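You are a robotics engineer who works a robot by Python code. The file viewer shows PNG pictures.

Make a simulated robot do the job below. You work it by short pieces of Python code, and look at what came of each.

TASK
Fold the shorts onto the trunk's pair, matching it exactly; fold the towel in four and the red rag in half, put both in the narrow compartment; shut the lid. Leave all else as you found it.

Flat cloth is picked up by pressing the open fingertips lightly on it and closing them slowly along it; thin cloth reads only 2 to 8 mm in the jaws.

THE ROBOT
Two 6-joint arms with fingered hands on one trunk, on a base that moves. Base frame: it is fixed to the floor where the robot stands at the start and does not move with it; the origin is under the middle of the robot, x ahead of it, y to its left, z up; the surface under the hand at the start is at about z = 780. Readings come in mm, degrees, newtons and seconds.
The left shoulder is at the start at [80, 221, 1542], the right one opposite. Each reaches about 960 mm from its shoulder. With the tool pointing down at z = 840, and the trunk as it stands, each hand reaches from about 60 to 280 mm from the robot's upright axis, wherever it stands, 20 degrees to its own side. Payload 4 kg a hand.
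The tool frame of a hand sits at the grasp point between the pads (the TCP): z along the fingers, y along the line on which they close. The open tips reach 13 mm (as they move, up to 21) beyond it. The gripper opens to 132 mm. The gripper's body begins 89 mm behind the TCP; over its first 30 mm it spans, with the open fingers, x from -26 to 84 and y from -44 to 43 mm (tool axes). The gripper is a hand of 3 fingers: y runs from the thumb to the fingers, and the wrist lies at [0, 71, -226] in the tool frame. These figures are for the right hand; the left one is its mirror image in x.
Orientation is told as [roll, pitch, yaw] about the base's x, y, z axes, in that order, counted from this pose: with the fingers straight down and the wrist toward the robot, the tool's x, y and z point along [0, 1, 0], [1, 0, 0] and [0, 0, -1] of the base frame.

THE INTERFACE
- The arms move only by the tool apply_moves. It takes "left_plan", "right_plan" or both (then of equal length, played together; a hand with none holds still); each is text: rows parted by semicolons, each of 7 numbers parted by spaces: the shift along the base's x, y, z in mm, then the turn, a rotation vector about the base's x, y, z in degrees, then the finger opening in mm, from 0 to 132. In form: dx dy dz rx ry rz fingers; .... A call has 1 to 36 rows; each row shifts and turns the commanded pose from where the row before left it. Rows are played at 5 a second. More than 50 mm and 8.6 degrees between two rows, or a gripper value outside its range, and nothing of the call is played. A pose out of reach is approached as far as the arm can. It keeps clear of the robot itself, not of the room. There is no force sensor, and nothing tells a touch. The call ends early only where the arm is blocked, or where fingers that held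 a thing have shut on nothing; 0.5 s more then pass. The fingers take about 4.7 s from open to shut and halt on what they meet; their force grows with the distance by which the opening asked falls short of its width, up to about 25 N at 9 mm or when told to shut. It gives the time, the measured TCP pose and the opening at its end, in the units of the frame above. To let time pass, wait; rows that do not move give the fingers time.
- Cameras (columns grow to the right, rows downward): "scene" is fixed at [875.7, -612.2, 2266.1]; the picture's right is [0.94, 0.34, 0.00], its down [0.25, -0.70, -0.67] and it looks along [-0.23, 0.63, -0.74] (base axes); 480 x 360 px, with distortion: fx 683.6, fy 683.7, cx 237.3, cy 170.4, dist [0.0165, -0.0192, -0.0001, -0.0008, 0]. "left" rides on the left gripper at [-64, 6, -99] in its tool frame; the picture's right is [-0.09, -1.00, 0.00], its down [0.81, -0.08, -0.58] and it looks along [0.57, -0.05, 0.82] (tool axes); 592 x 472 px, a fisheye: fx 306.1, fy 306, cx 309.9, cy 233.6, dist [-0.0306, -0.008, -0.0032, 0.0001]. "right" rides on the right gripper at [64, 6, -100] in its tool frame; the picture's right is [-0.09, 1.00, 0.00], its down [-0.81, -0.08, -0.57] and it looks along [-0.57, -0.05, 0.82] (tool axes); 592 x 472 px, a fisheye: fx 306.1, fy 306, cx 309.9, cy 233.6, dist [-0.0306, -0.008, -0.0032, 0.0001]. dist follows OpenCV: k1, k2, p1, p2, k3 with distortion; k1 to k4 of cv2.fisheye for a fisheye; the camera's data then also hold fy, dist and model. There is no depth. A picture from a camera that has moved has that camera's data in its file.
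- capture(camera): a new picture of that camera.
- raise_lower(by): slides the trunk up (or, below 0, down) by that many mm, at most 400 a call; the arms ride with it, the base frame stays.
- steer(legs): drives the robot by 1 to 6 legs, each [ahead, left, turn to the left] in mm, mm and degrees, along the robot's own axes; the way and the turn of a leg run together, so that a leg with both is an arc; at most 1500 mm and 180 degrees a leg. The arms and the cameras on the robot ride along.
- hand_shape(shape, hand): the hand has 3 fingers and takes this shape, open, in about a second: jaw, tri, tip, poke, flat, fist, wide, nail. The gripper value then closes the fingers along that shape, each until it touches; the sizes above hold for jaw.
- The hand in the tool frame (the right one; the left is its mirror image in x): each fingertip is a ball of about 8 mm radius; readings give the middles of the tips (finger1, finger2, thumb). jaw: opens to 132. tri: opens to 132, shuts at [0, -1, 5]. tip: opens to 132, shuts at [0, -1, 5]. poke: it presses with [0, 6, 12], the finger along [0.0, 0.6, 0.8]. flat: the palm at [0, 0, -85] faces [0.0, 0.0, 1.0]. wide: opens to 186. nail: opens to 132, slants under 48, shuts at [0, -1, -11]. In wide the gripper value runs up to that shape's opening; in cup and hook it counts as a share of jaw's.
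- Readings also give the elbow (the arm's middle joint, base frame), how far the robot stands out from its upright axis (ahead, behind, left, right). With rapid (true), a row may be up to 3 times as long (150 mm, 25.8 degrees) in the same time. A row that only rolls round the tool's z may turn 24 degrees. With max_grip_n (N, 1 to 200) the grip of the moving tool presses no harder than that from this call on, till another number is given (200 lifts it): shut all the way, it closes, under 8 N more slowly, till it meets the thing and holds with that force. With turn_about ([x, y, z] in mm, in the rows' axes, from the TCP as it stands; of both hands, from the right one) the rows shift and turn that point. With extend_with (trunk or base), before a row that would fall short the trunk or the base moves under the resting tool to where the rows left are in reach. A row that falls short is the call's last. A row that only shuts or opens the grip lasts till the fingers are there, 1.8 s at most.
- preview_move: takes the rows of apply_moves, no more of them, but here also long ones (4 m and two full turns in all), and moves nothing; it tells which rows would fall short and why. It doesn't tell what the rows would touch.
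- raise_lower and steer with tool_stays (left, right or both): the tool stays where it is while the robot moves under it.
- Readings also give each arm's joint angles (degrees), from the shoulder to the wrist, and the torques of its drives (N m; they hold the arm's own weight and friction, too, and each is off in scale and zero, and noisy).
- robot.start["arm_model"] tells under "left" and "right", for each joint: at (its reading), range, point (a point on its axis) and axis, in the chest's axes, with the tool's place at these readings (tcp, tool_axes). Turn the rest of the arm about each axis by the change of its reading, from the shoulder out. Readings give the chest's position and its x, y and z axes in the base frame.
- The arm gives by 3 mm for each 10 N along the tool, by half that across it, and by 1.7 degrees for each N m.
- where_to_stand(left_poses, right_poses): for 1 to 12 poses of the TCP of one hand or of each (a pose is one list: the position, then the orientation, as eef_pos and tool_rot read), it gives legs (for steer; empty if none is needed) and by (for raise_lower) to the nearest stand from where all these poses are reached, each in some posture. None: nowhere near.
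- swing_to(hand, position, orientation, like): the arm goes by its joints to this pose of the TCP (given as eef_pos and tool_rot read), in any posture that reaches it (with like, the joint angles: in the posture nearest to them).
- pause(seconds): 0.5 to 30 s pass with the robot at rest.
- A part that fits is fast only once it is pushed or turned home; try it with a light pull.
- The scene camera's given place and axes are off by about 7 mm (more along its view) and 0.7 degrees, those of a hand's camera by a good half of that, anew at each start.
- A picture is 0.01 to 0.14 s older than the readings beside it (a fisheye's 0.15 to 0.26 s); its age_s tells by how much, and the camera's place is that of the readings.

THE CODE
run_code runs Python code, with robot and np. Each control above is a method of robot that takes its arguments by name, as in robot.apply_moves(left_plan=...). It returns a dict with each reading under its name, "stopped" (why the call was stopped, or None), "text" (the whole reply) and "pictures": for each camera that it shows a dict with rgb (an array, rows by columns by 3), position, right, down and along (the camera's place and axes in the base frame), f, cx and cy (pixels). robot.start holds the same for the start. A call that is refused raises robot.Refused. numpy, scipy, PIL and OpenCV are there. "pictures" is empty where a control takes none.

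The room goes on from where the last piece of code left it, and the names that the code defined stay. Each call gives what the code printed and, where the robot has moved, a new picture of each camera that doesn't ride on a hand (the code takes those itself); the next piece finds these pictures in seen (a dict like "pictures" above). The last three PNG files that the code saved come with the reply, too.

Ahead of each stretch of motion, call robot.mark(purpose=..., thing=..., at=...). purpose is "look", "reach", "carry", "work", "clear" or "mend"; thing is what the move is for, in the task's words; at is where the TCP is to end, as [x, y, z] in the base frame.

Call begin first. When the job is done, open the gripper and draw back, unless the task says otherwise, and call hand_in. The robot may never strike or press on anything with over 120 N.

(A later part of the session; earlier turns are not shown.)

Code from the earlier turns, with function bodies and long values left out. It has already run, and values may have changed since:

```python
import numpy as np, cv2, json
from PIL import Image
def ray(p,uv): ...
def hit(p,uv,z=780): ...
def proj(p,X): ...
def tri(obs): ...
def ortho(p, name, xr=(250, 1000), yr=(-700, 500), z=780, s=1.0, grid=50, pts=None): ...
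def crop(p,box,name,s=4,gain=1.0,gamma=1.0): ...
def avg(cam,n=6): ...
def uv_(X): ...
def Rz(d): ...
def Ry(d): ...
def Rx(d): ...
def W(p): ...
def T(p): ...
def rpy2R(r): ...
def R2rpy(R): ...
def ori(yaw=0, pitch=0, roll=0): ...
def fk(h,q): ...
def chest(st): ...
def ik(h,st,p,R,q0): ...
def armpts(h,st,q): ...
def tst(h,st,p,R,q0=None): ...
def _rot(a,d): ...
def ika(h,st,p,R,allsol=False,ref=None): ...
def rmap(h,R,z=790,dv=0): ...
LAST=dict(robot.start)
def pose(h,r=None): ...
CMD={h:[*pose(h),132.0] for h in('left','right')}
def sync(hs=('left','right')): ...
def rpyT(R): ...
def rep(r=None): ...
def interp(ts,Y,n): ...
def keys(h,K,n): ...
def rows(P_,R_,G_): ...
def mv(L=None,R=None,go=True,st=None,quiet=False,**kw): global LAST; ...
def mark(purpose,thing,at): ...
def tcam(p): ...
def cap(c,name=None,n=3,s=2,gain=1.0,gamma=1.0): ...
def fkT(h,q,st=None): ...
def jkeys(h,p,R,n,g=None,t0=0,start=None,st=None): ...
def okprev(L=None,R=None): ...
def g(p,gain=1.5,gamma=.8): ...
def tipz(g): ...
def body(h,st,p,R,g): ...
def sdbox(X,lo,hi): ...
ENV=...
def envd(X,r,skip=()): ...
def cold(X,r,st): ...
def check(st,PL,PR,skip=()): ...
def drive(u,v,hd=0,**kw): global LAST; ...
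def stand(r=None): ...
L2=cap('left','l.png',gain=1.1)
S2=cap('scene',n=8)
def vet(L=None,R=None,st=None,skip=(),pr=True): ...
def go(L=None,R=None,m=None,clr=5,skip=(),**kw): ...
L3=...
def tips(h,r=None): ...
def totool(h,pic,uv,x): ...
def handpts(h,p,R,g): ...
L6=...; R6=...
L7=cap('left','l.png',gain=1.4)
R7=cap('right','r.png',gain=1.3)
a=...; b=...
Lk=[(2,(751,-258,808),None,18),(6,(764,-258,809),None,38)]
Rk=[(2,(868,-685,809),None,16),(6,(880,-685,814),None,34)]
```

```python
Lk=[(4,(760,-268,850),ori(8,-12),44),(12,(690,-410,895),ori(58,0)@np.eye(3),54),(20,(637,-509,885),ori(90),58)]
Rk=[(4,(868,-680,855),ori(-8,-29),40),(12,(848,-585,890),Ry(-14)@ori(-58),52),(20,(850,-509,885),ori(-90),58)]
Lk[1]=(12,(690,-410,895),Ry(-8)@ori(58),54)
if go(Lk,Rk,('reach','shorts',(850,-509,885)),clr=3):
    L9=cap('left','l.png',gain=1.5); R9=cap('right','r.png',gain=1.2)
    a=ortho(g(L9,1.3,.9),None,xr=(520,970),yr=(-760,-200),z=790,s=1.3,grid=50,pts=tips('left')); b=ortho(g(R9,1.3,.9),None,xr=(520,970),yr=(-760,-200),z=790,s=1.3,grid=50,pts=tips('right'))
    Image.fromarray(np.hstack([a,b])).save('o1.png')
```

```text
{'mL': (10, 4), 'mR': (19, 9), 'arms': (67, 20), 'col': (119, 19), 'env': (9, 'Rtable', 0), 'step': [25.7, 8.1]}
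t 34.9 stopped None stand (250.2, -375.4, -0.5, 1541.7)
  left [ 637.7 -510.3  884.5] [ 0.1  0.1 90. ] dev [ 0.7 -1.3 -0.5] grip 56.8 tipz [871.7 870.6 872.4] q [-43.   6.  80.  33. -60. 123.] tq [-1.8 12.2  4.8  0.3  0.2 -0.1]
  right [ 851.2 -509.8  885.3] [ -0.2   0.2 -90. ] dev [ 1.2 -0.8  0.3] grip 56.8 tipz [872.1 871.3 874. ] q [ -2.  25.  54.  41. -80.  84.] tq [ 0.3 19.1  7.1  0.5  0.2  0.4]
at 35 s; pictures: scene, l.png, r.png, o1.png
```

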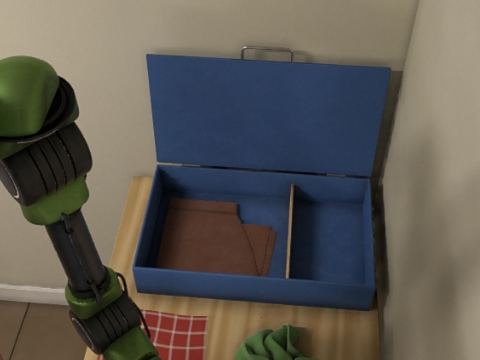

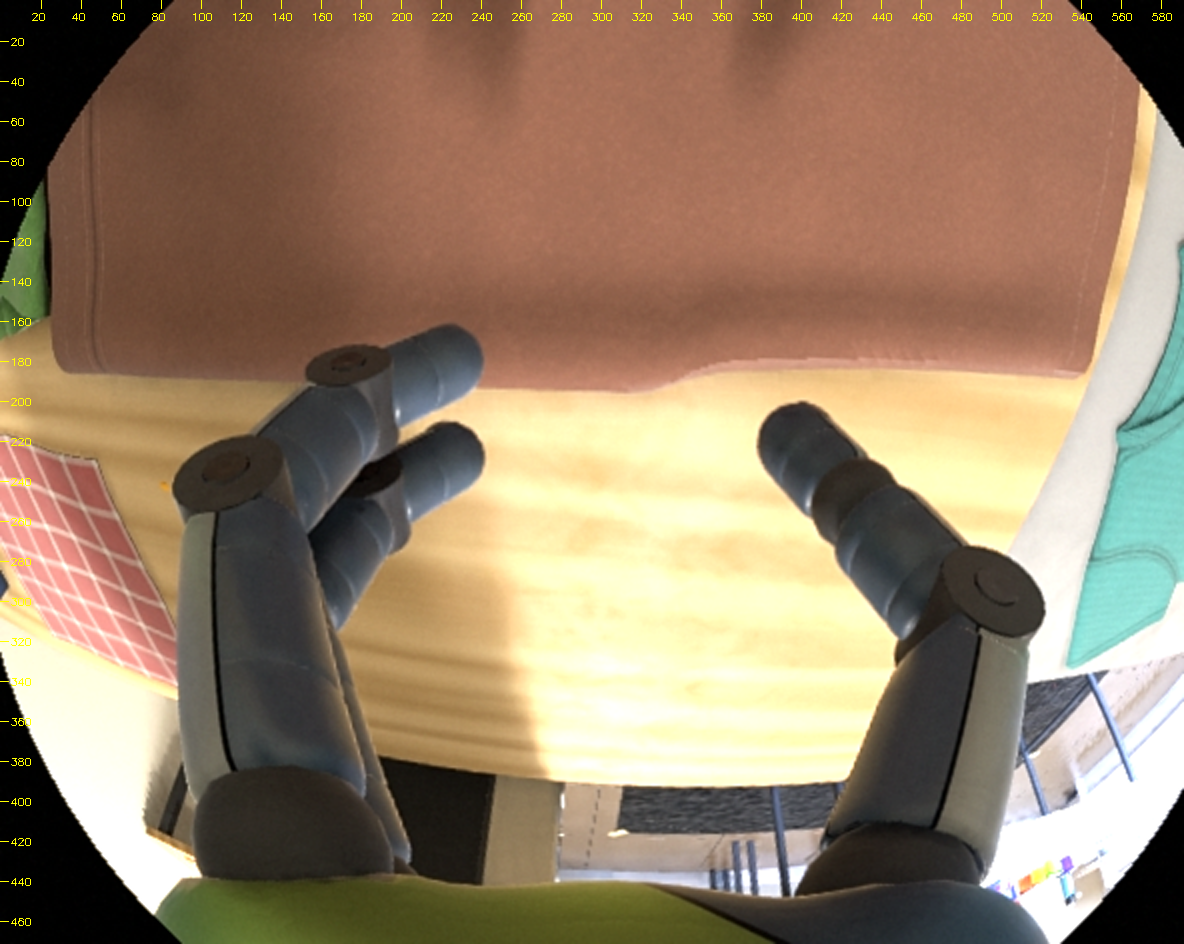

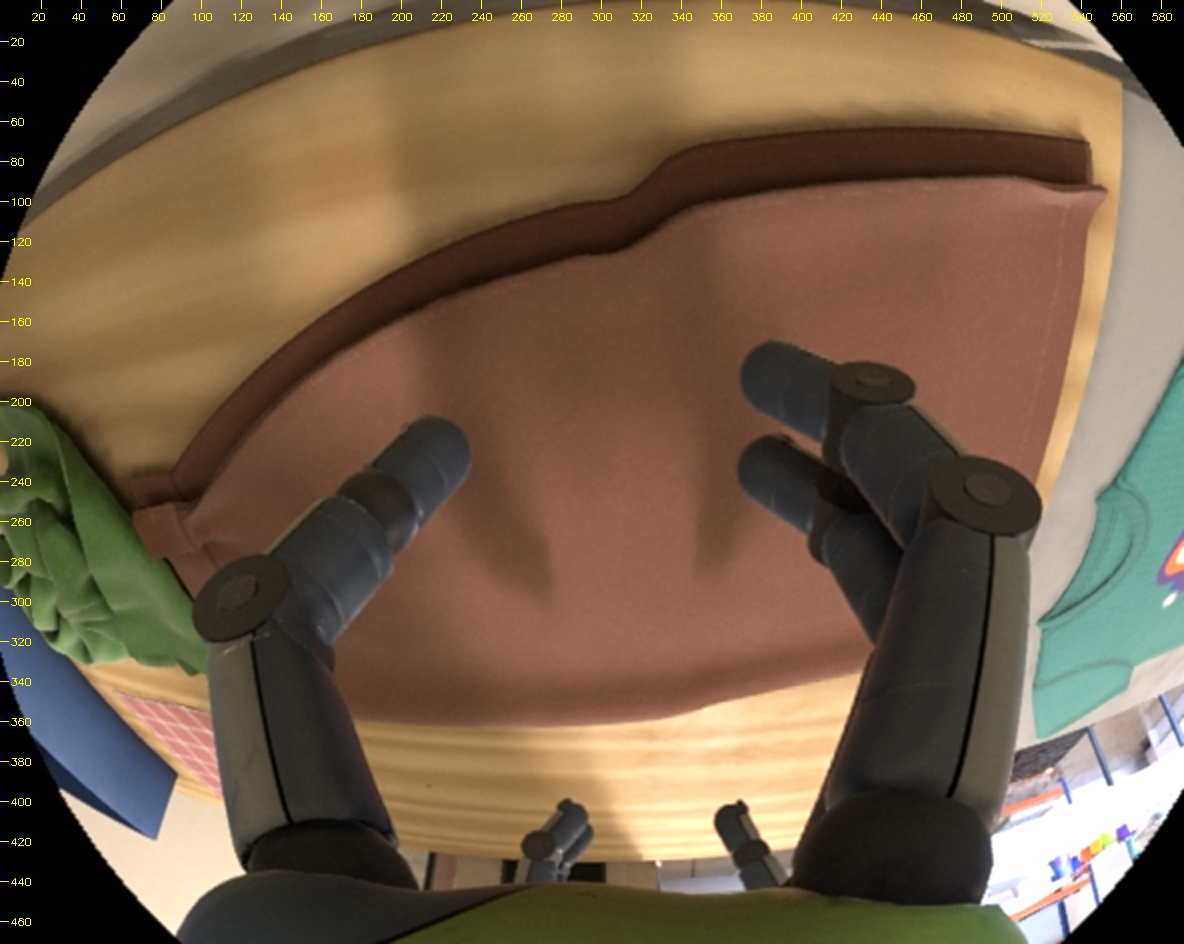

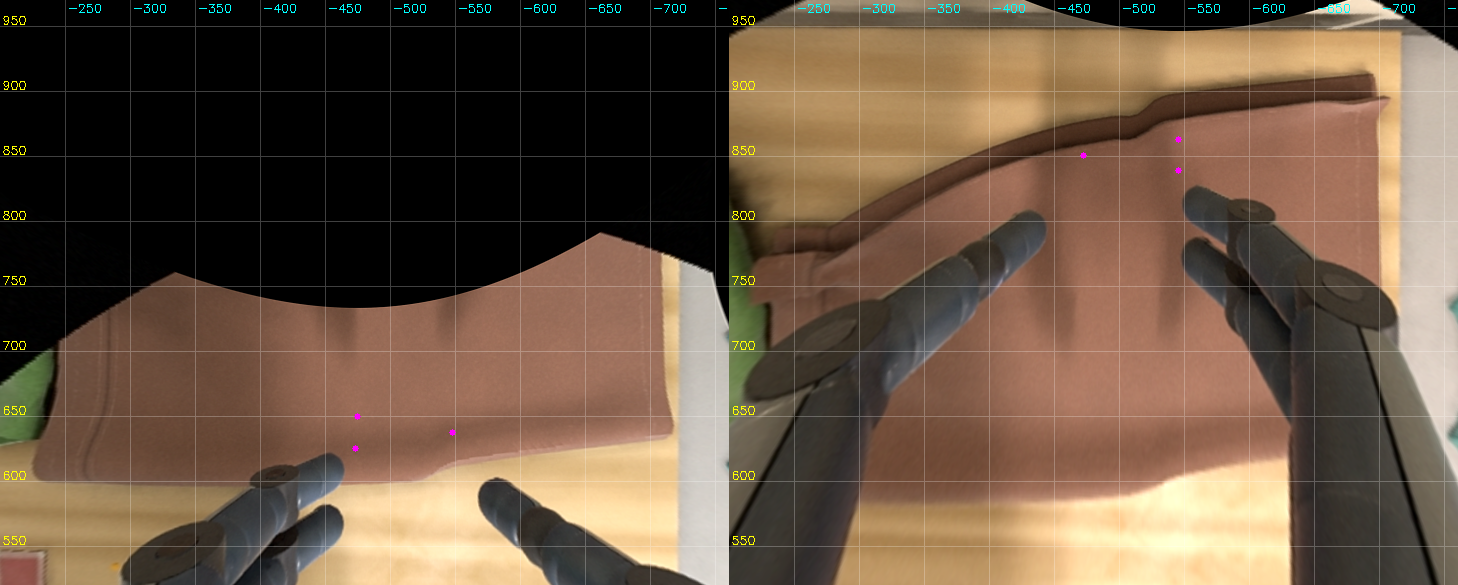

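```python
def lift(by,**kw):
    global LAST
    z0=stand()[3]; r=robot.raise_lower(by=by,**kw); LAST=r
    for h in CMD:
        if kw.get('tool_stays') not in (h,'both'): CMD[h][0]=CMD[h][0]+[0,0,stand()[3]-z0]
    rep()
    if r['stopped']: print(r['text'][:500])
Lk=[(8,(637,-509,799))]; Rk=[(8,(841,-509,799))]
mark('reach','shorts',(841,-509,799))
if not okprev(Lk,Rk):
    lift(-45); Lk=[(6,(637,-509,799))]; Rk=[(6,(841,-509,799))]
if go(Lk,Rk,None,skip=('table',)):
    L10=cap('left','l.png',gain=1.3); R10=cap('right','r.png',gain=1.2)
```

```text
right hand would fall short: row 7 (row 7: the arm is stretched; short by 3.0 mm and 0.0 degrees; the last pose is in reach with the trunk moved by -100.0 mm; with extend_with the robot looks for a place from which the rows are in reach)
left fingertips at the last pose, as now bent (base frame): [[750.0, -289.0, 794.0], [727.0, -295.0, 794.0], [757.0, -363.0, 795.0]]
right fingertips at the last pose, as now bent (base frame): [[966.0, -306.0, 794.0], [943.0, -312.0, 793.0], [935.0, -238.0, 795.0]]
t 36.2 stopped None stand (250.2, -375.4, -0.5, 1496.3)
  left [ 637.1 -509.8  840.1] [ 0.   0.1 90. ] dev [ 0.1 -0.8  0.5] grip 56.8 tipz [827.3 826.1 828. ] q [-43.   6.  80.  33. -60. 123.] tq [-2.3 13.3  4.2  0.4  0.2  0.1]
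  right [ 850.5 -509.   840.4] [ -0.2   0.2 -90. ] dev [0.5 0.  0.8] grip 56.8 tipz [827.2 826.4 829.1] q [ -2.  25.  54.  41. -80.  84.] tq [ 0.2 20.2  6.6  0.5  0.5  0.2]
{'mL': (49, 0), 'mR': (36, 0), 'arms': (67, 0), 'col': (119, 0), 'env': (19, 'Rwallb', 0), 'step': [10.0, 0.0]}
t 38.2 stopped None stand (250.2, -375.4, -0.5, 1496.3)
  left [ 637.4 -510.1  799.7] [ 0.   0.1 89.9] dev [ 0.4 -1.1  0.7] grip 56.8 tipz [786.6 785.7 787.6] q [-43.   8.  71.  35. -54. 118.] tq [-2.9 12.   3.2  0.2  0.   0.2]
  right [ 841.7 -509.4  799.8] [ -0.2   0.2 -90. ] dev [ 0.7 -0.4  0.8] grip 56.8 tipz [786.  785.8 788.5] q [ -2.  26.  44.  42. -74.  78.] tq [-0.  19.7  5.8  0.4  0.3  0.3]
at 38 s; pictures: scene, l.png, r.png
```

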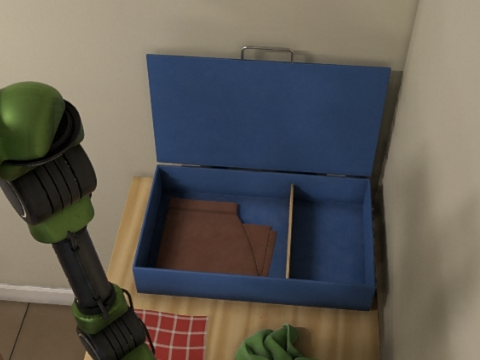

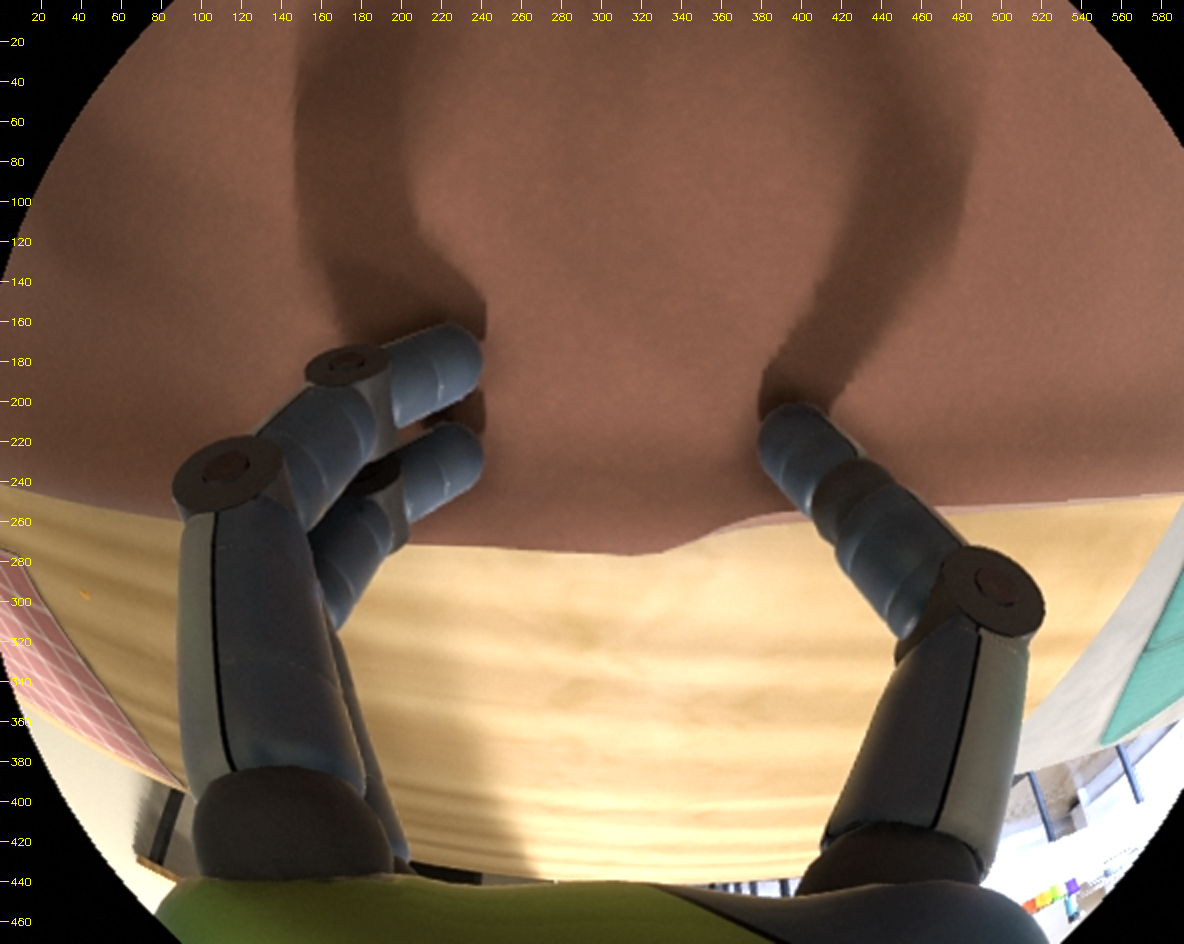

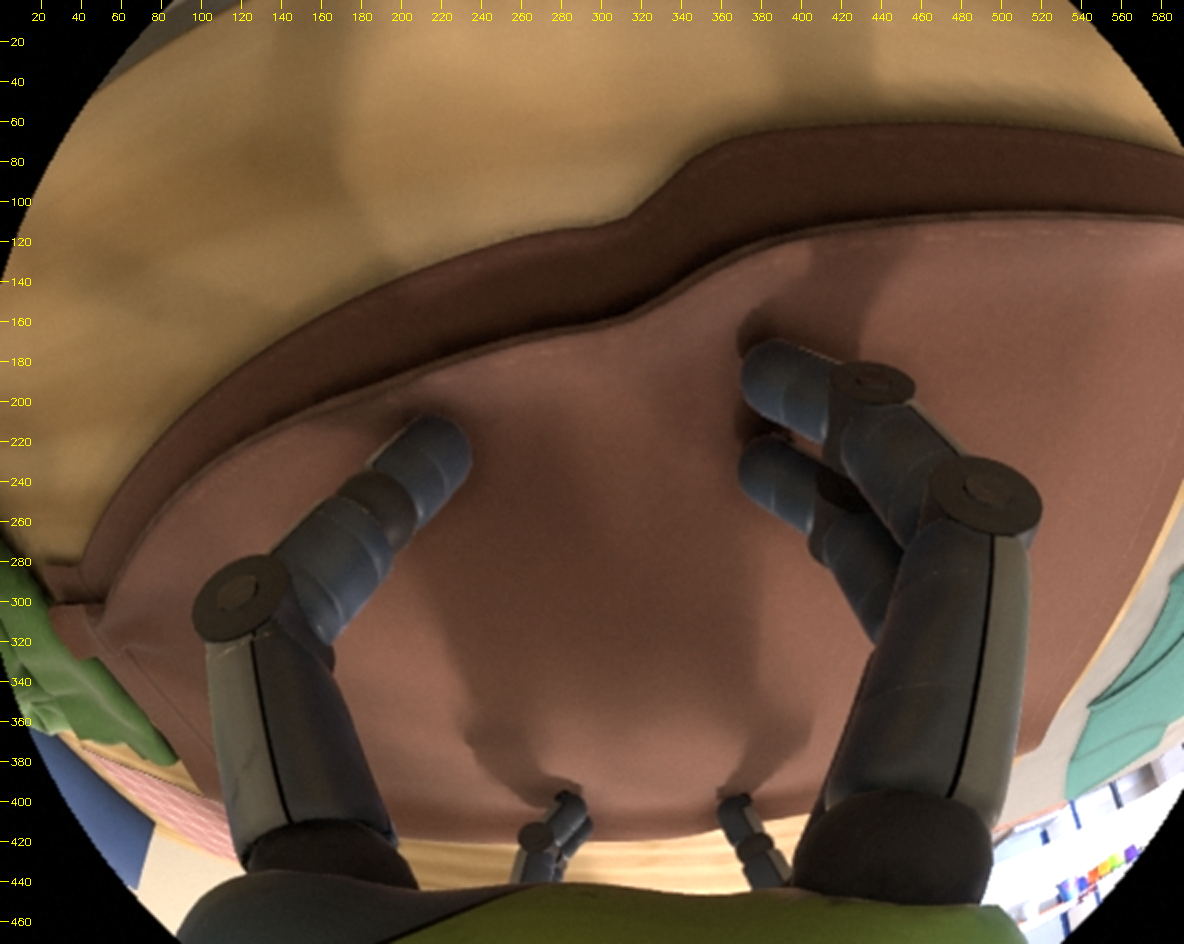

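```python
Lk=[(3,(637,-509,793.5),ori(90,-1.5),58),(4,None,None,58),(19,(637,-509,793.5),ori(90,-1.5),0),(22,None)]
Rk=[(3,(841,-509,793.5),ori(-90,-1.8),58),(4,None,None,58),(19,(841,-509,793.5),ori(-90,-1.8),0),(22,None)]
if go(Lk,Rk,('reach','shorts',(841,-509,794)),skip=('table',)):
    print(LAST['left_fingertips'],LAST['right_fingertips'])
    L11=cap('left','l.png',gain=1.3); R11=cap('right','r.png',gain=1.2)
```

```text
{'mL': (53, 3), 'mR': (42, 0), 'arms': (74, 3), 'col': (121, 0), 'env': (28, 'Rwallb', 0), 'step': [2.6, 0.9]}
t 44.1 stopped None stand (250.2, -375.4, -0.5, 1496.3)
  left [ 638.1 -510.8  796.5] [ 0.1 -1.4 90. ] dev [ 1.1 -1.8  3. ] grip 14.2 tipz [784.8 785.3 788.9] q [-44.   9.  69.  34. -54. 119.] tq [-2.2 10.6  1.3  0.1 -0.1  0.1]
  right [ 842.3 -509.5  796.3] [  0.   -1.9 -89.9] dev [ 1.3 -0.5  2.8] grip 15.5 tipz [785.4 785.5 788.1] q [ -3.  27.  43.  40. -73.  79.] tq [-0.2 18.4  5.2  0.5  0.5  0.2]
[[-11.9, 10.6, 3.9], [12.3, 10.2, 3.5], [-0.2, -7.8, -0.6]] [[12.2, 11.3, 3.3], [-11.8, 12.4, 3.2], [-0.2, -8.3, -0.1]]
at 44 s; pictures: scene, l.png, r.png
```

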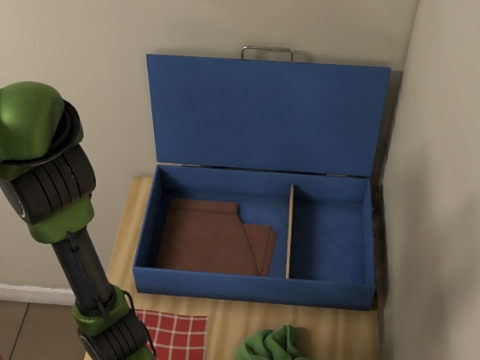

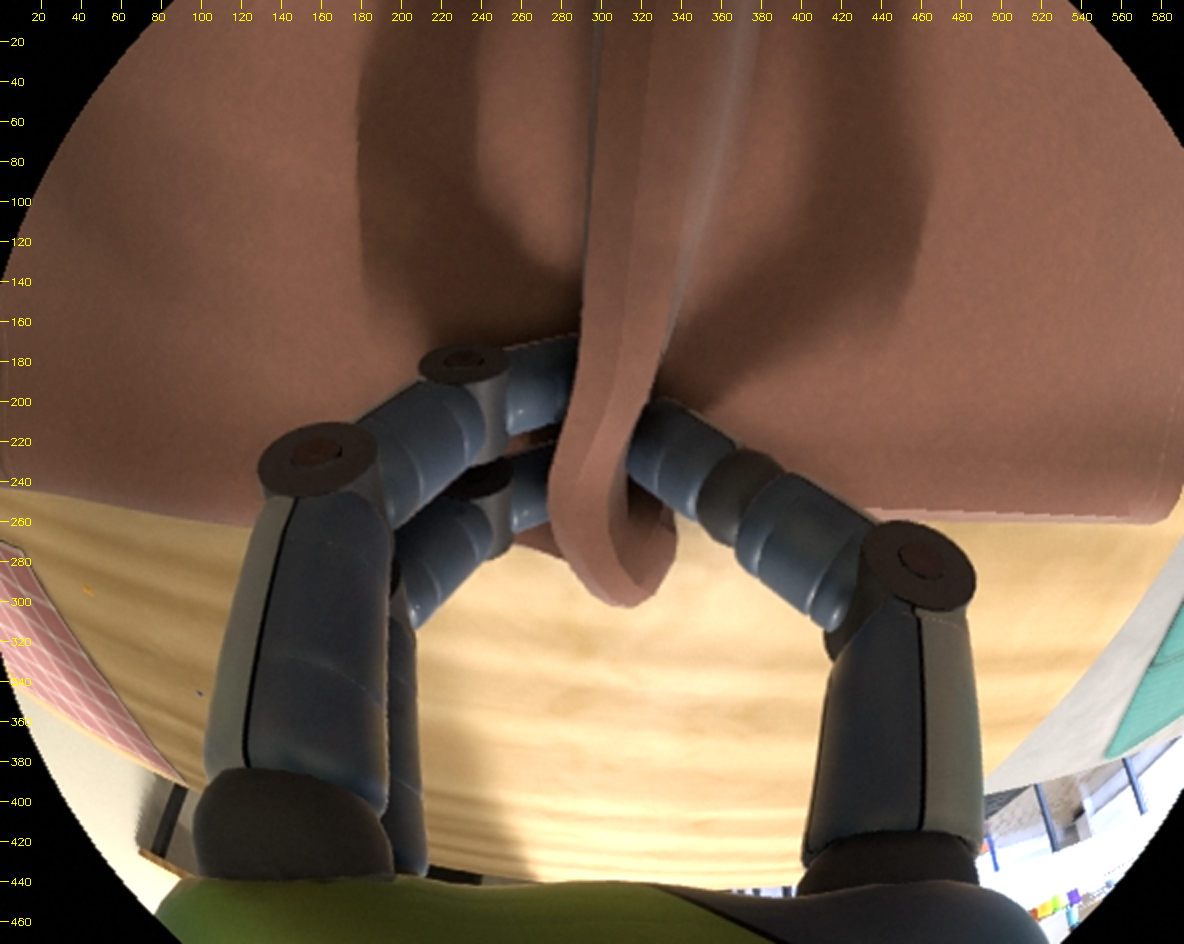

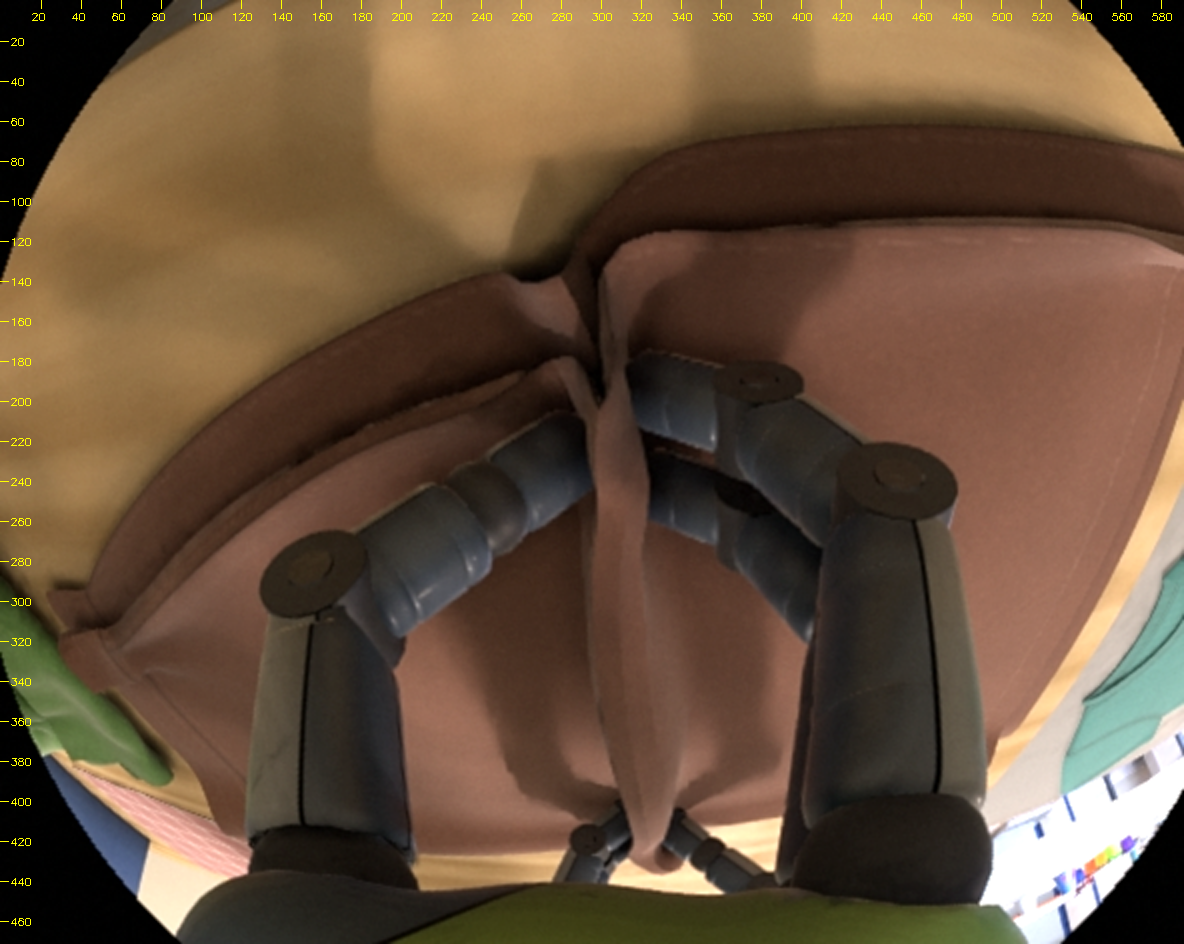

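```python
mark('work','fold the shorts across',(841,-509,880))
lift(85)
L12=cap('left','l.png',gain=1.3); R12=cap('right','r.png',gain=1.3)
```

```text
t 45.7 stopped None stand (250.2, -375.4, -0.5, 1582.0)
  left [ 637.3 -510.2  878.6] [ 0.2 -1.5 89.9] dev [ 0.3 -1.2 -0.6] grip 13.9 tipz [866.9 867.1 871. ] q [-44.   9.  69.  34. -54. 119.] tq [-2.6 13.6  4.4  0.5  0.1  0.1]
  right [ 841.3 -509.4  878.7] [ -0.1  -1.7 -89.9] dev [ 0.3 -0.4 -0.5] grip 14.9 tipz [868.2 868.1 870.6] q [ -3.  27.  42.  40. -72.  78.] tq [ 0.3 20.1  7.1  0.5  0.5  0.2]
at 46 s; pictures: scene, l.png, r.png
```

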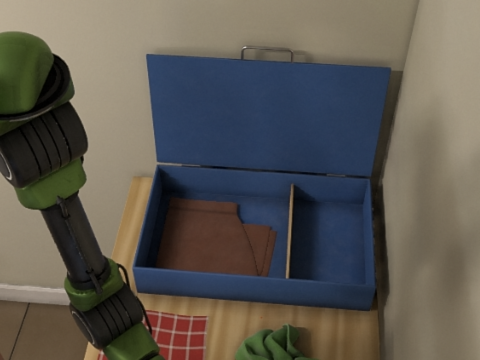

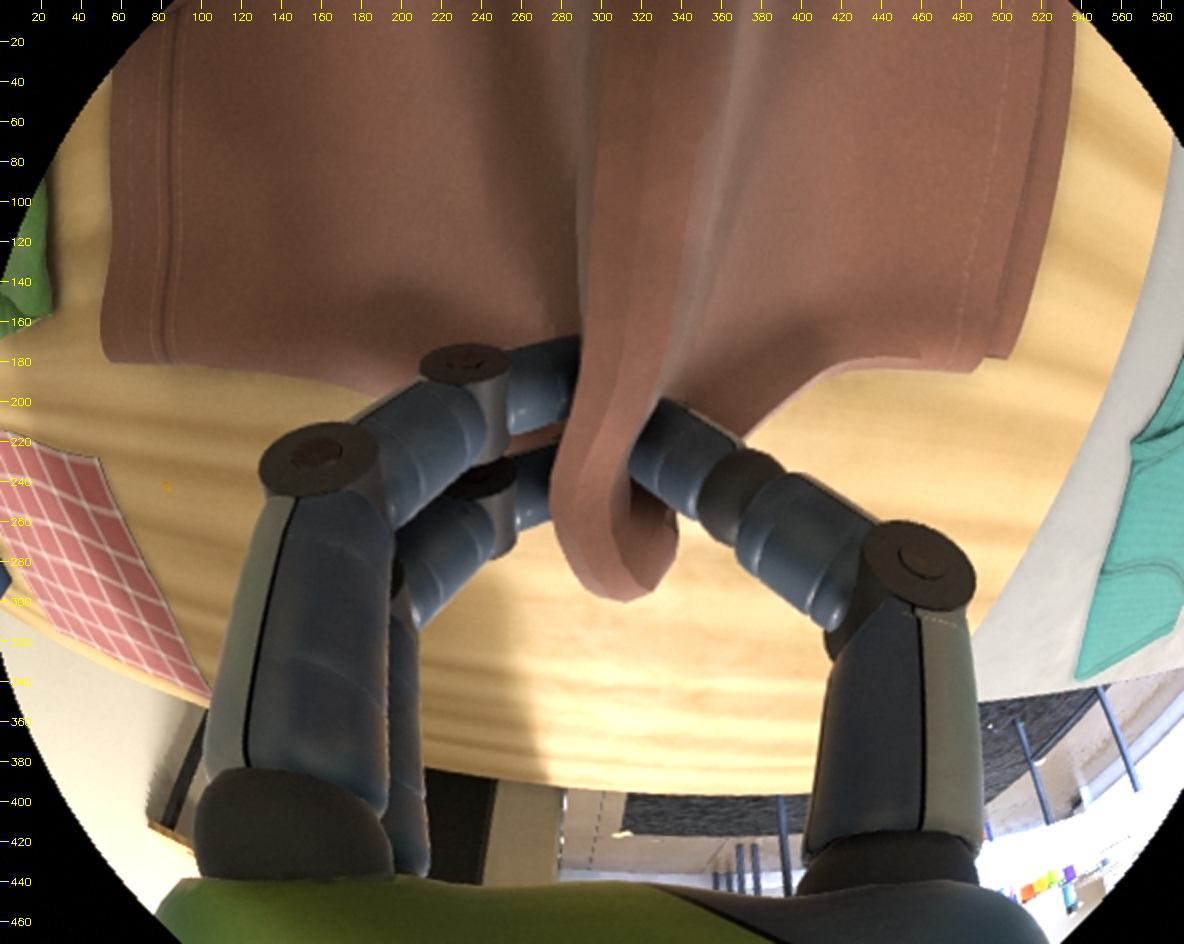

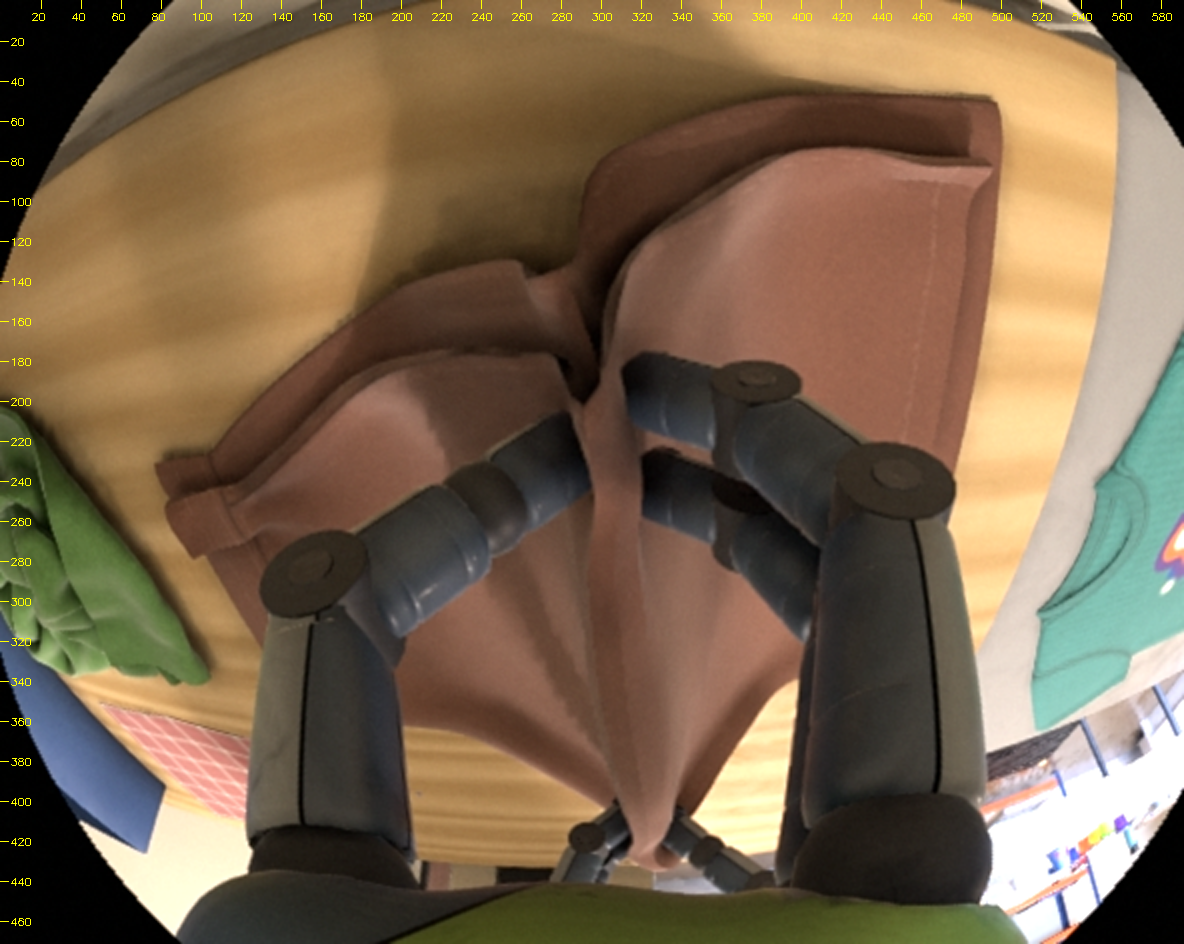

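```python
ENV['tfront']=((350,88,778),(935,98,887)); ENV['div']=((716,95,778),(726,420,878))
UL,UR=425,629
def sc(c): return min(c['mL']*3,c['mR']*3,c['arms']-10,c['col']-10,c['env'][1]*1.5)
res=[]
for u,v,hd in [(u,v,hd) for u in(130,190,240) for v in(-60,30,110) for hd in (0,20)]:
    if u-58*np.cos(np.radians(hd))+125*np.sin(np.radians(hd))>225: continue
    st=(u,v,hd,1582); S_=[];bt=[]
    for (vv,zz,tl) in [(100,1160,(-20,0,20,45)),(405,1075,(30,45,60)),(330,972,(15,30,45)),(150,815,(0,))]:
        best=(-1e3,)
        for tL in tl:
            for b in ((0,-15) if zz>900 else (0,)):
                tR=15 if vv>300 else 0
                c=check(st,((UL,vv,zz),Ry(b)@Rx(tL)@ori(90),12),((UR,vv,zz),Rx(tR)@ori(-90),12),skip=('tfront','table'))
                s=sc(c)+b*.2
                if s>best[0]: best=(s,tL,b,list(c.values()))
        S_.append(best[0]); bt.append(best[1:])
    res.append((min(S_),st,bt))
res.sort(key=lambda x:-x[0])
for r_ in res[:6]: print(r_)
```

```text
(21.0, (130, 30, 20, 1582), [(-20, 0, [13, 13, 92, 96, ('Lwalll', 160)]), (60, 0, [11, 41, 52, 85, ('Rlid', 14)]), (45, -15, [37, 57, 106, 90, ('Rlid', 72)]), (0, 0, [47, 66, 88, 102, ('Rdiv', 25)])])
(21.0, (130, 110, 0, 1582), [(0, 0, [10, 11, 49, 97, ('Lwalll', 80)]), (45, 0, [8, 50, 64, 53, ('Rlid', 14)]), (30, -15, [26, 59, 109, 87, ('Lwalll', 39)]), (0, 0, [51, 65, 88, 85, ('Rdiv', 25)])])
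(21.0, (190, 30, 20, 1582), [(-20, 0, [10, 14, 92, 81, ('Lwalll', 154)]), (45, 0, [8, 34, 84, 60, ('Rlid', 14)]), (45, -15, [32, 49, 108, 102, ('Rlid', 72)]), (0, 0, [49, 67, 88, 89, ('Rdiv', 25)])])
(21.0, (190, 110, 20, 1582), [(-20, 0, [12, 7, 68, 102, ('Lwalll', 58)]), (45, 0, [7, 36, 78, 93, ('Rlid', 14)]), (15, -15, [26, 54, 113, 91, ('Rlid', 72)]), (0, 0, [55, 59, 88, 103, ('Rdiv', 25)])])
(18.0, (130, -60, 20, 1582), [(20, -15, [7, 20, 91, 98, ('Lwalll', 236)]), (45, 0, [7, 45, 84, 91, ('Rlid', 14)]), (45, 0, [24, 61, 80, 77, ('Rlid', 72)]), (0, 0, [36, 79, 88, 102, ('Rdiv', 25)])])
(18.0, (130, 110, 20, 1582), [(-20, 0, [20, 6, 60, 103, ('Lwalll', 81)]), (30, -15, [16, 42, 109, 70, ('Rlid', 14)]), (30, -15, [34, 56, 109, 100, ('Lwalll', 55)]), (0, 0, [56, 58, 88, 109, ('Rdiv', 25)])])
at 46 s; pictures: none, as the robot has not moved
```

```python
def az(p,uvs):
    d=ray(p,uvs); o=p['position']; return o.round(0),np.degrees(np.arctan2(d[:,1],d[:,0])).round(1),np.degrees(np.arcsin(d[:,2])).round(1)
for nm,p,uvs in [('L3 b1',L3,[(543,250),(590,332)]),('L3 b2',L3,[(524,283),(550,335),(570,423)]),('L2',L2,[(565,380),(556,448)]),('L9',L9,[(89,394),(81,418)]),('L12',L12,[(102,357),(83,418)]),('L6',L6,[(572,315),(590,368)])]:
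    print(nm,*az(p,uvs))
print('table left end',hit(S2t if 'S2t' in globals() else S2,[(133,176)],781).round(0))
crop(L3,(480,200,592,472),'c1.png',s=4); crop(L12,(20,300,140,472),'c2.png',s=5)
```

```text
L3 b1 [ 428. -328.  926.] [151.1 150.8] [-37.1 -19.3]
L3 b2 [ 428. -328.  926.] [143.3 143.3 141.6] [-34.8 -23.8  -6.4]
L2 [ 555. -290. 1090.] [147.5 147.6] [-37.9 -25.6]
L9 [ 702. -504.  983.] [143.8 143.8] [-12.9  -7.8]
L12 [ 702. -507.  977.] [143.1 143.9] [-19.6  -7. ]
L6 [ 487. -324.  982.] [144.7 145.3] [-35.9 -25.2]
table left end [[268. 472. 781.]]
at 46 s; pictures: c1.png, c2.png
```

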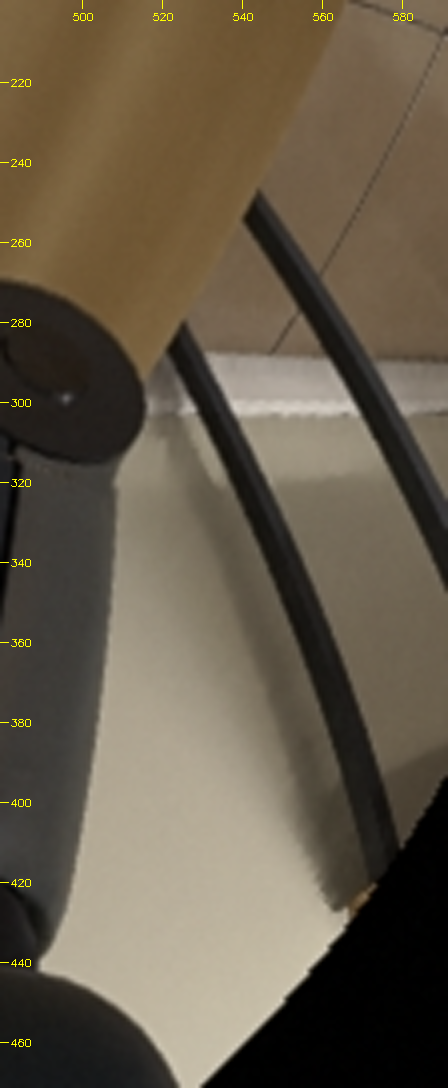

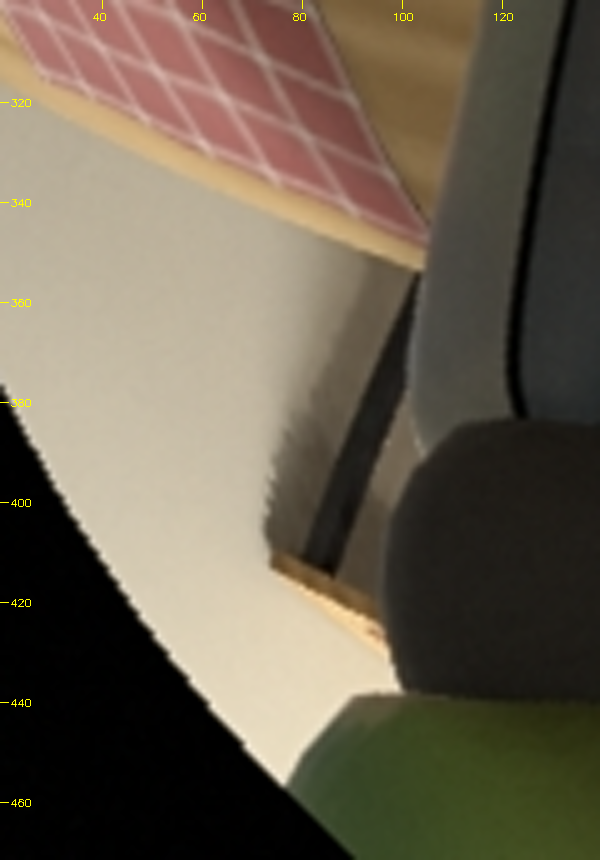

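```python
def tab(st,vv,zz,tR,bs=(0,-15),ts=(-20,-10,0,10,20,30,45,60),ul=UL):
    for b in bs:
        print((vv,zz),'b',b,' '.join('%d:%3d/%3d/%3d'%(t,c['mL'],c['arms'],c['env'][1]) for t in ts for c in [check(st,((ul,vv,zz),Ry(b)@Rx(t)@ori(90),12),((ul+204,vv,zz),Rx(tR)@ori(-90),12),skip=('tfront','table'))]),'mR',c['mR'] if 0 else check(st,((ul,vv,zz),ori(90),12),((ul+204,vv,zz),Rx(tR)@ori(-90),12))['mR'])
st=(130,90,0,1582)
for vv,zz,tR in [(60,1155,0),(150,1150,0),(240,1125,10),(330,1095,20),(403,1060,20),(330,972,15),(250,895,5)]: tab(st,vv,zz,tR)
print()
st=stand()
for ul,vv,zz in [(600,-470,1000),(560,-420,1100),(545,-405,1155)]: tab(st,vv,zz,0,ul=ul)
```

```text
(60, 1155) b 0 -20: 11/ 71/ 80 -10: 10/ 58/ 88 0: 12/ 42/105 10: 10/ 29/127 20:  3/ 17/135 30: -3/ -7/142 45:-10/-34/151 60:-15/-47/159 mR 10
(60, 1155) b -15 -20:  7/ 69/ 46 -10:  6/ 60/ 49 0:  7/ 43/ 66 10: 10/ 26/ 93 20: 12/ 12/122 30:  5/  2/135 45: -3/-35/146 60: -9/-62/156 mR 10
(150, 1150) b 0 -20:  8/ 92/106 -10:  6/ 90/ 94 0:  6/ 78/ 88 10:  7/ 64/ 92 20:  1/ 51/104 30: -5/ 28/119 45:-11/-13/133 60:-16/-49/139 mR 17
(150, 1150) b -15 -20:  4/114/ 98 -10:  1/103/ 67 0:  0/ 88/ 48 10:  2/ 73/ 48 20:  5/ 58/ 62 30:  7/ 44/ 84 45: -2/  7/118 60: -9/-42/134 mR 17
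(240, 1125) b 0 -20: -1/ 95/ 50 -10:  2/ 92/ 85 0:  3/ 90/115 10:  4/ 88/ 98 20:  2/ 86/ 86 30: -1/ 80/ 83 45: -6/ 28/ 90 60:-11/-28/103 mR 33
(240, 1125) b -15 -20:  4/122/ 50 -10:  4/120/ 85 0:  1/118/115 10:  0/114/ 73 20:  2/111/ 45 30:  5/ 98/ 38 45:  7/ 50/ 53 60: -1/ -6/ 77 mR 33
(330, 1095) b 0 -20:-16/101/-40 -10:-12/ 95/ -5 0: -7/ 92/ 33 10: -3/ 90/ 73 20:  1/ 88/ 95 30:  3/ 86/ 95 45:  2/ 66/ 76 60:  0/ 19/ 70 mR 49
(330, 1095) b -15 -20:-13/126/-42 -10: -6/124/ -5 0:  3/121/ 33 10:  5/119/ 73 20:  4/113/ 95 30:  5/109/ 79 45: 11/ 91/ 40 60: 12/ 41/ 38 mR 49
(403, 1060) b 0 -20:-22/101/-109 -10:-18/ 95/-78 0:-13/ 92/-40 10: -7/ 90/  0 20:  0/ 88/ 17 30:  6/ 86/ 17 45: 11/ 77/ 17 60: 12/ 43/ 17 mR 57
(403, 1060) b -15 -20:-21/126/-109 -10:-14/124/-78 0: -6/121/-41 10:  5/119/ -4 20: 11/113/ 17 30: 11/109/ 17 45: 14/107/ 17 60: 22/ 67/ 17 mR 57
(330, 972) b 0 -20: -5/ 98/-59 -10:  2/ 93/-27 0:  9/ 91/ 13 10: 16/ 90/ 54 20: 21/ 87/ 72 30: 24/ 86/ 72 45: 23/ 56/ 72 60: 19/ 35/ 71 mR 62
(330, 972) b -15 -20: -3/124/-58 -10:  7/122/-28 0: 18/120/ 12 10: 25/116/ 53 20: 24/112/ 72 30: 26/109/ 72 45: 32/ 87/ 40 60: 30/ 61/ 43 mR 62
(250, 895) b 0 -20: 16/ 93/  2 -10: 24/ 91/ 40 0: 32/ 90/ 48 10: 37/ 87/ 48 20: 39/ 86/ 49 30: 38/ 69/ 49 45: 33/ 45/ 50 60: 27/ 52/ 51 mR 63
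(250, 895) b -15 -20: 20/120/  1 -10: 32/119/ 39 0: 35/115/ 47 10: 34/112/ 48 20: 36/111/ 48 30: 39/105/ 37 45: 31/ 76/ 48 60: 21/ 77/ 43 mR 63

(-470, 1000) b 0 -20: 44/ 92/ 65 -10: 43/ 88/ 65 0: 42/ 64/ 65 10: 36/ 30/ 65 20: 31/-11/ 65 30: 25/-53/ 65 45: 20/-72/ 65 60: 18/-37/ 65 mR 25
(-470, 1000) b -15 -20: 40/105/ 65 -10: 39/ 93/ 65 0: 40/ 68/ 65 10: 33/ 30/ 65 20: 27/-11/ 65 30: 23/-51/ 65 45: 18/-73/ 65 60: 14/-45/ 65 mR 25
(-420, 1100) b 0 -20: 21/ 80/105 -10: 20/ 64/105 0: 21/ 50/105 10: 20/ 36/105 20: 13/ 12/105 30:  7/-14/105 45:  0/-61/105 60: -5/-50/105 mR 16
(-420, 1100) b -15 -20: 17/ 82/105 -10: 15/ 65/105 0: 16/ 50/105 10: 19/ 37/105 20: 23/ 17/105 30: 15/ -5/105 45:  7/-53/105 60:  0/-67/105 mR 16
(-405, 1155) b 0 -20: 11/ 71/120 -10: 10/ 58/120 0: 12/ 43/120 10: 10/ 29/120 20:  3/ 17/120 30: -3/ -6/120 45:-10/-34/120 60:-15/-47/120 mR 10
(-405, 1155) b -15 -20:  6/ 69/120 -10:  5/ 61/120 0:  7/ 43/120 10: 10/ 27/120 20: 12/ 13/120 30:  5/  2/120 45: -3/-35/120 60: -9/-62/120 mR 10
at 46 s; pictures: none, as the robot has not moved
```

```python
Lk=[(8,(620,-492,1020),ori(90,0)),(16,(545,-410,1155),ori(90,0))]
Rk=[(8,(824,-492,1020),ori(-90,0)),(16,(749,-410,1155),ori(-90,0))]
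if go(Lk,Rk,('carry','shorts',(749,-410,1155))):
    L13=cap('left','l.png',gain=1.3); R13=cap('right','r.png',gain=1.3)
```

```text
{'mL': (12, 16), 'mR': (9, 16), 'arms': (38, 13), 'col': (101, 15), 'env': (28, 'Rwallb', 0), 'step': [29.3, 0.3]}
t 49.6 stopped None stand (250.2, -375.4, -0.5, 1581.8)
  left [ 546.1 -410.1 1154.6] [ 0.  -0.3 89.9] dev [ 1.1 -0.1 -0.4] grip 13.5 tipz [1142.8 1142.9 1147.2] q [-41.  -8. 135.  29. -97. 143.] tq [-2.4  7.7  3.9  0.6  0.1  0.3]
  right [ 750.1 -410.1 1155.3] [ -0.2  -0.3 -90. ] dev [ 1.1 -0.1  0.3] grip 14.9 tipz [1143.4 1144.4 1147.4] q [ -16.   14.  109.   40. -106.  123.] tq [ 0.3 17.5  7.4  0.4  0.9  0.2]
at 51 s; pictures: scene, l.png, r.png
```

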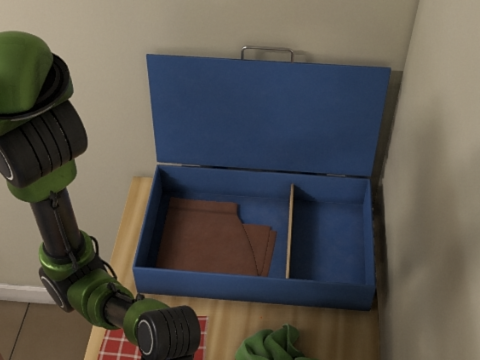

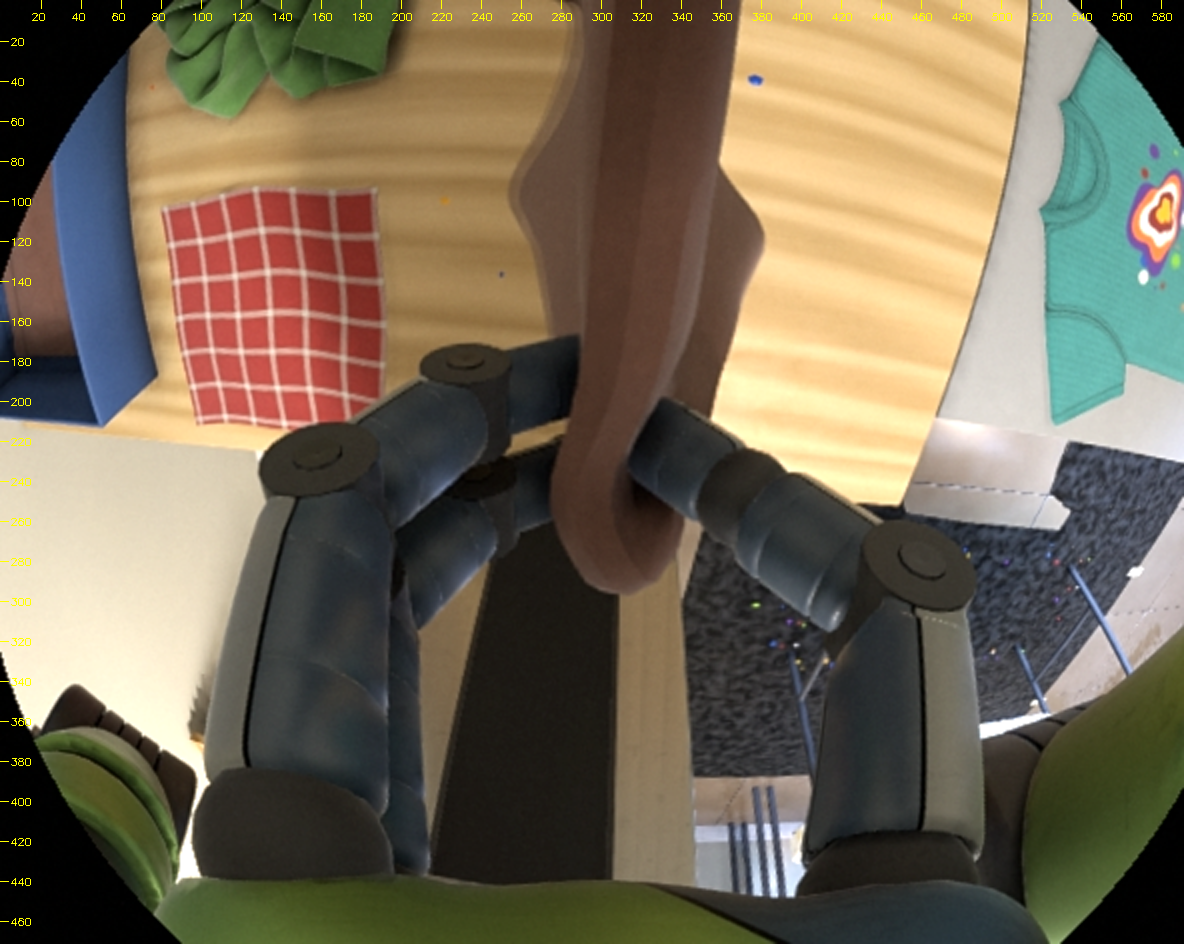

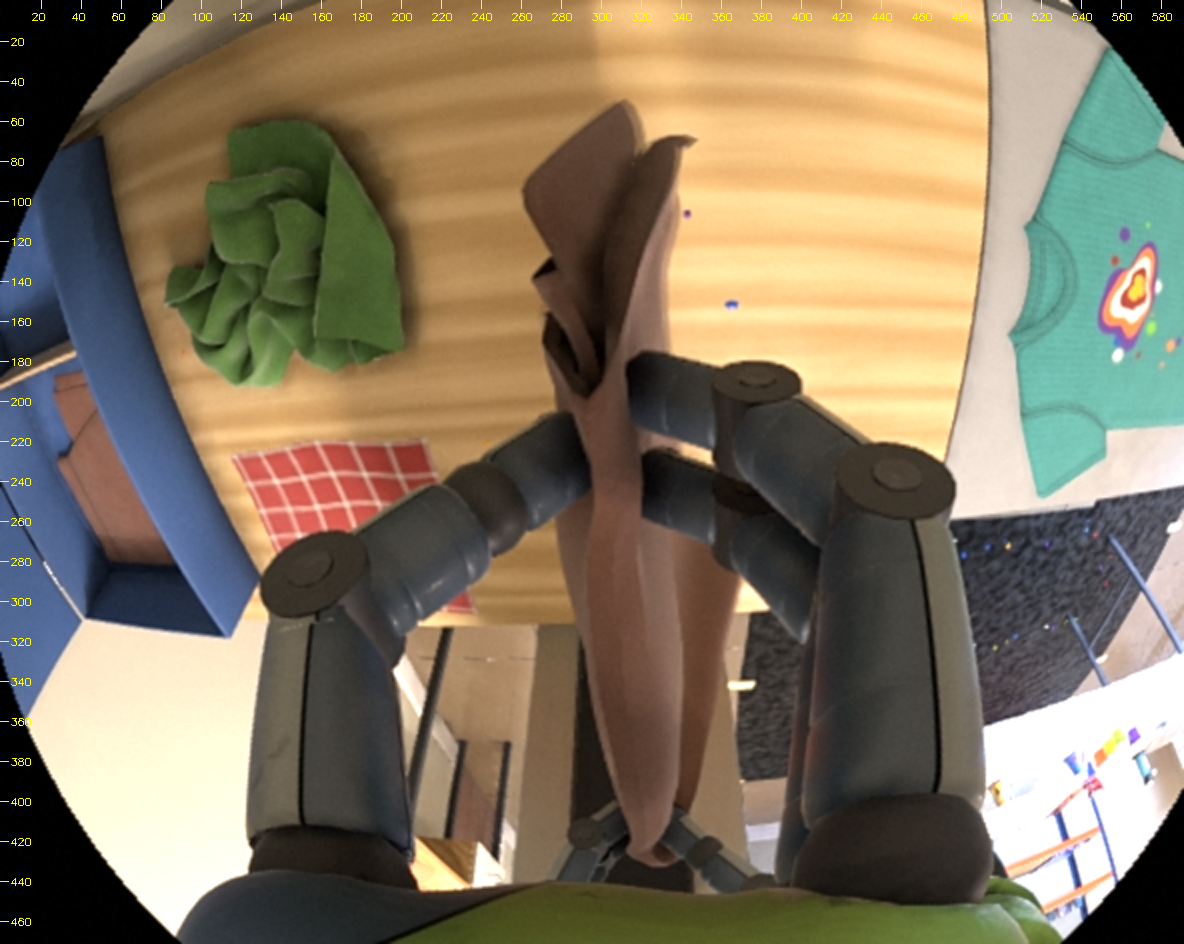

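```python
mark('carry','shorts',(629,50,1155))
drive(130,88,0); sync()
L14=cap('left','l.png',gain=1.3); R14=cap('right','r.png',gain=1.4); S14=cap('scene')
crop(S14,(100,100,400,360),'c1.png',s=4,gain=1.5,gamma=0.8)
```

```text
t 54.6 stopped None stand (128.0, 93.4, 0.1, 1581.8)
  left [ 422.8   59.7 1154.9] [ 0.1 -0.1 90.4] dev [-0.4 -2.2 -0.1] grip 12.5 tipz [1143.  1143.1 1147.5] q [-41.  -8. 135.  29. -97. 143.] tq [-2.   7.3  3.5  0.5  0.4  0. ]
  right [ 626.5   61.6 1155.3] [ -0.2  -0.3 -89.4] dev [-0.6 -2.4  0.3] grip 14.9 tipz [1143.4 1144.4 1147.4] q [ -16.   14.  109.   40. -106.  123.] tq [ 0.4 17.5  6.6  0.3  0.9  0.2]
at 57 s; pictures: scene, l.png, r.png, c1.png
```

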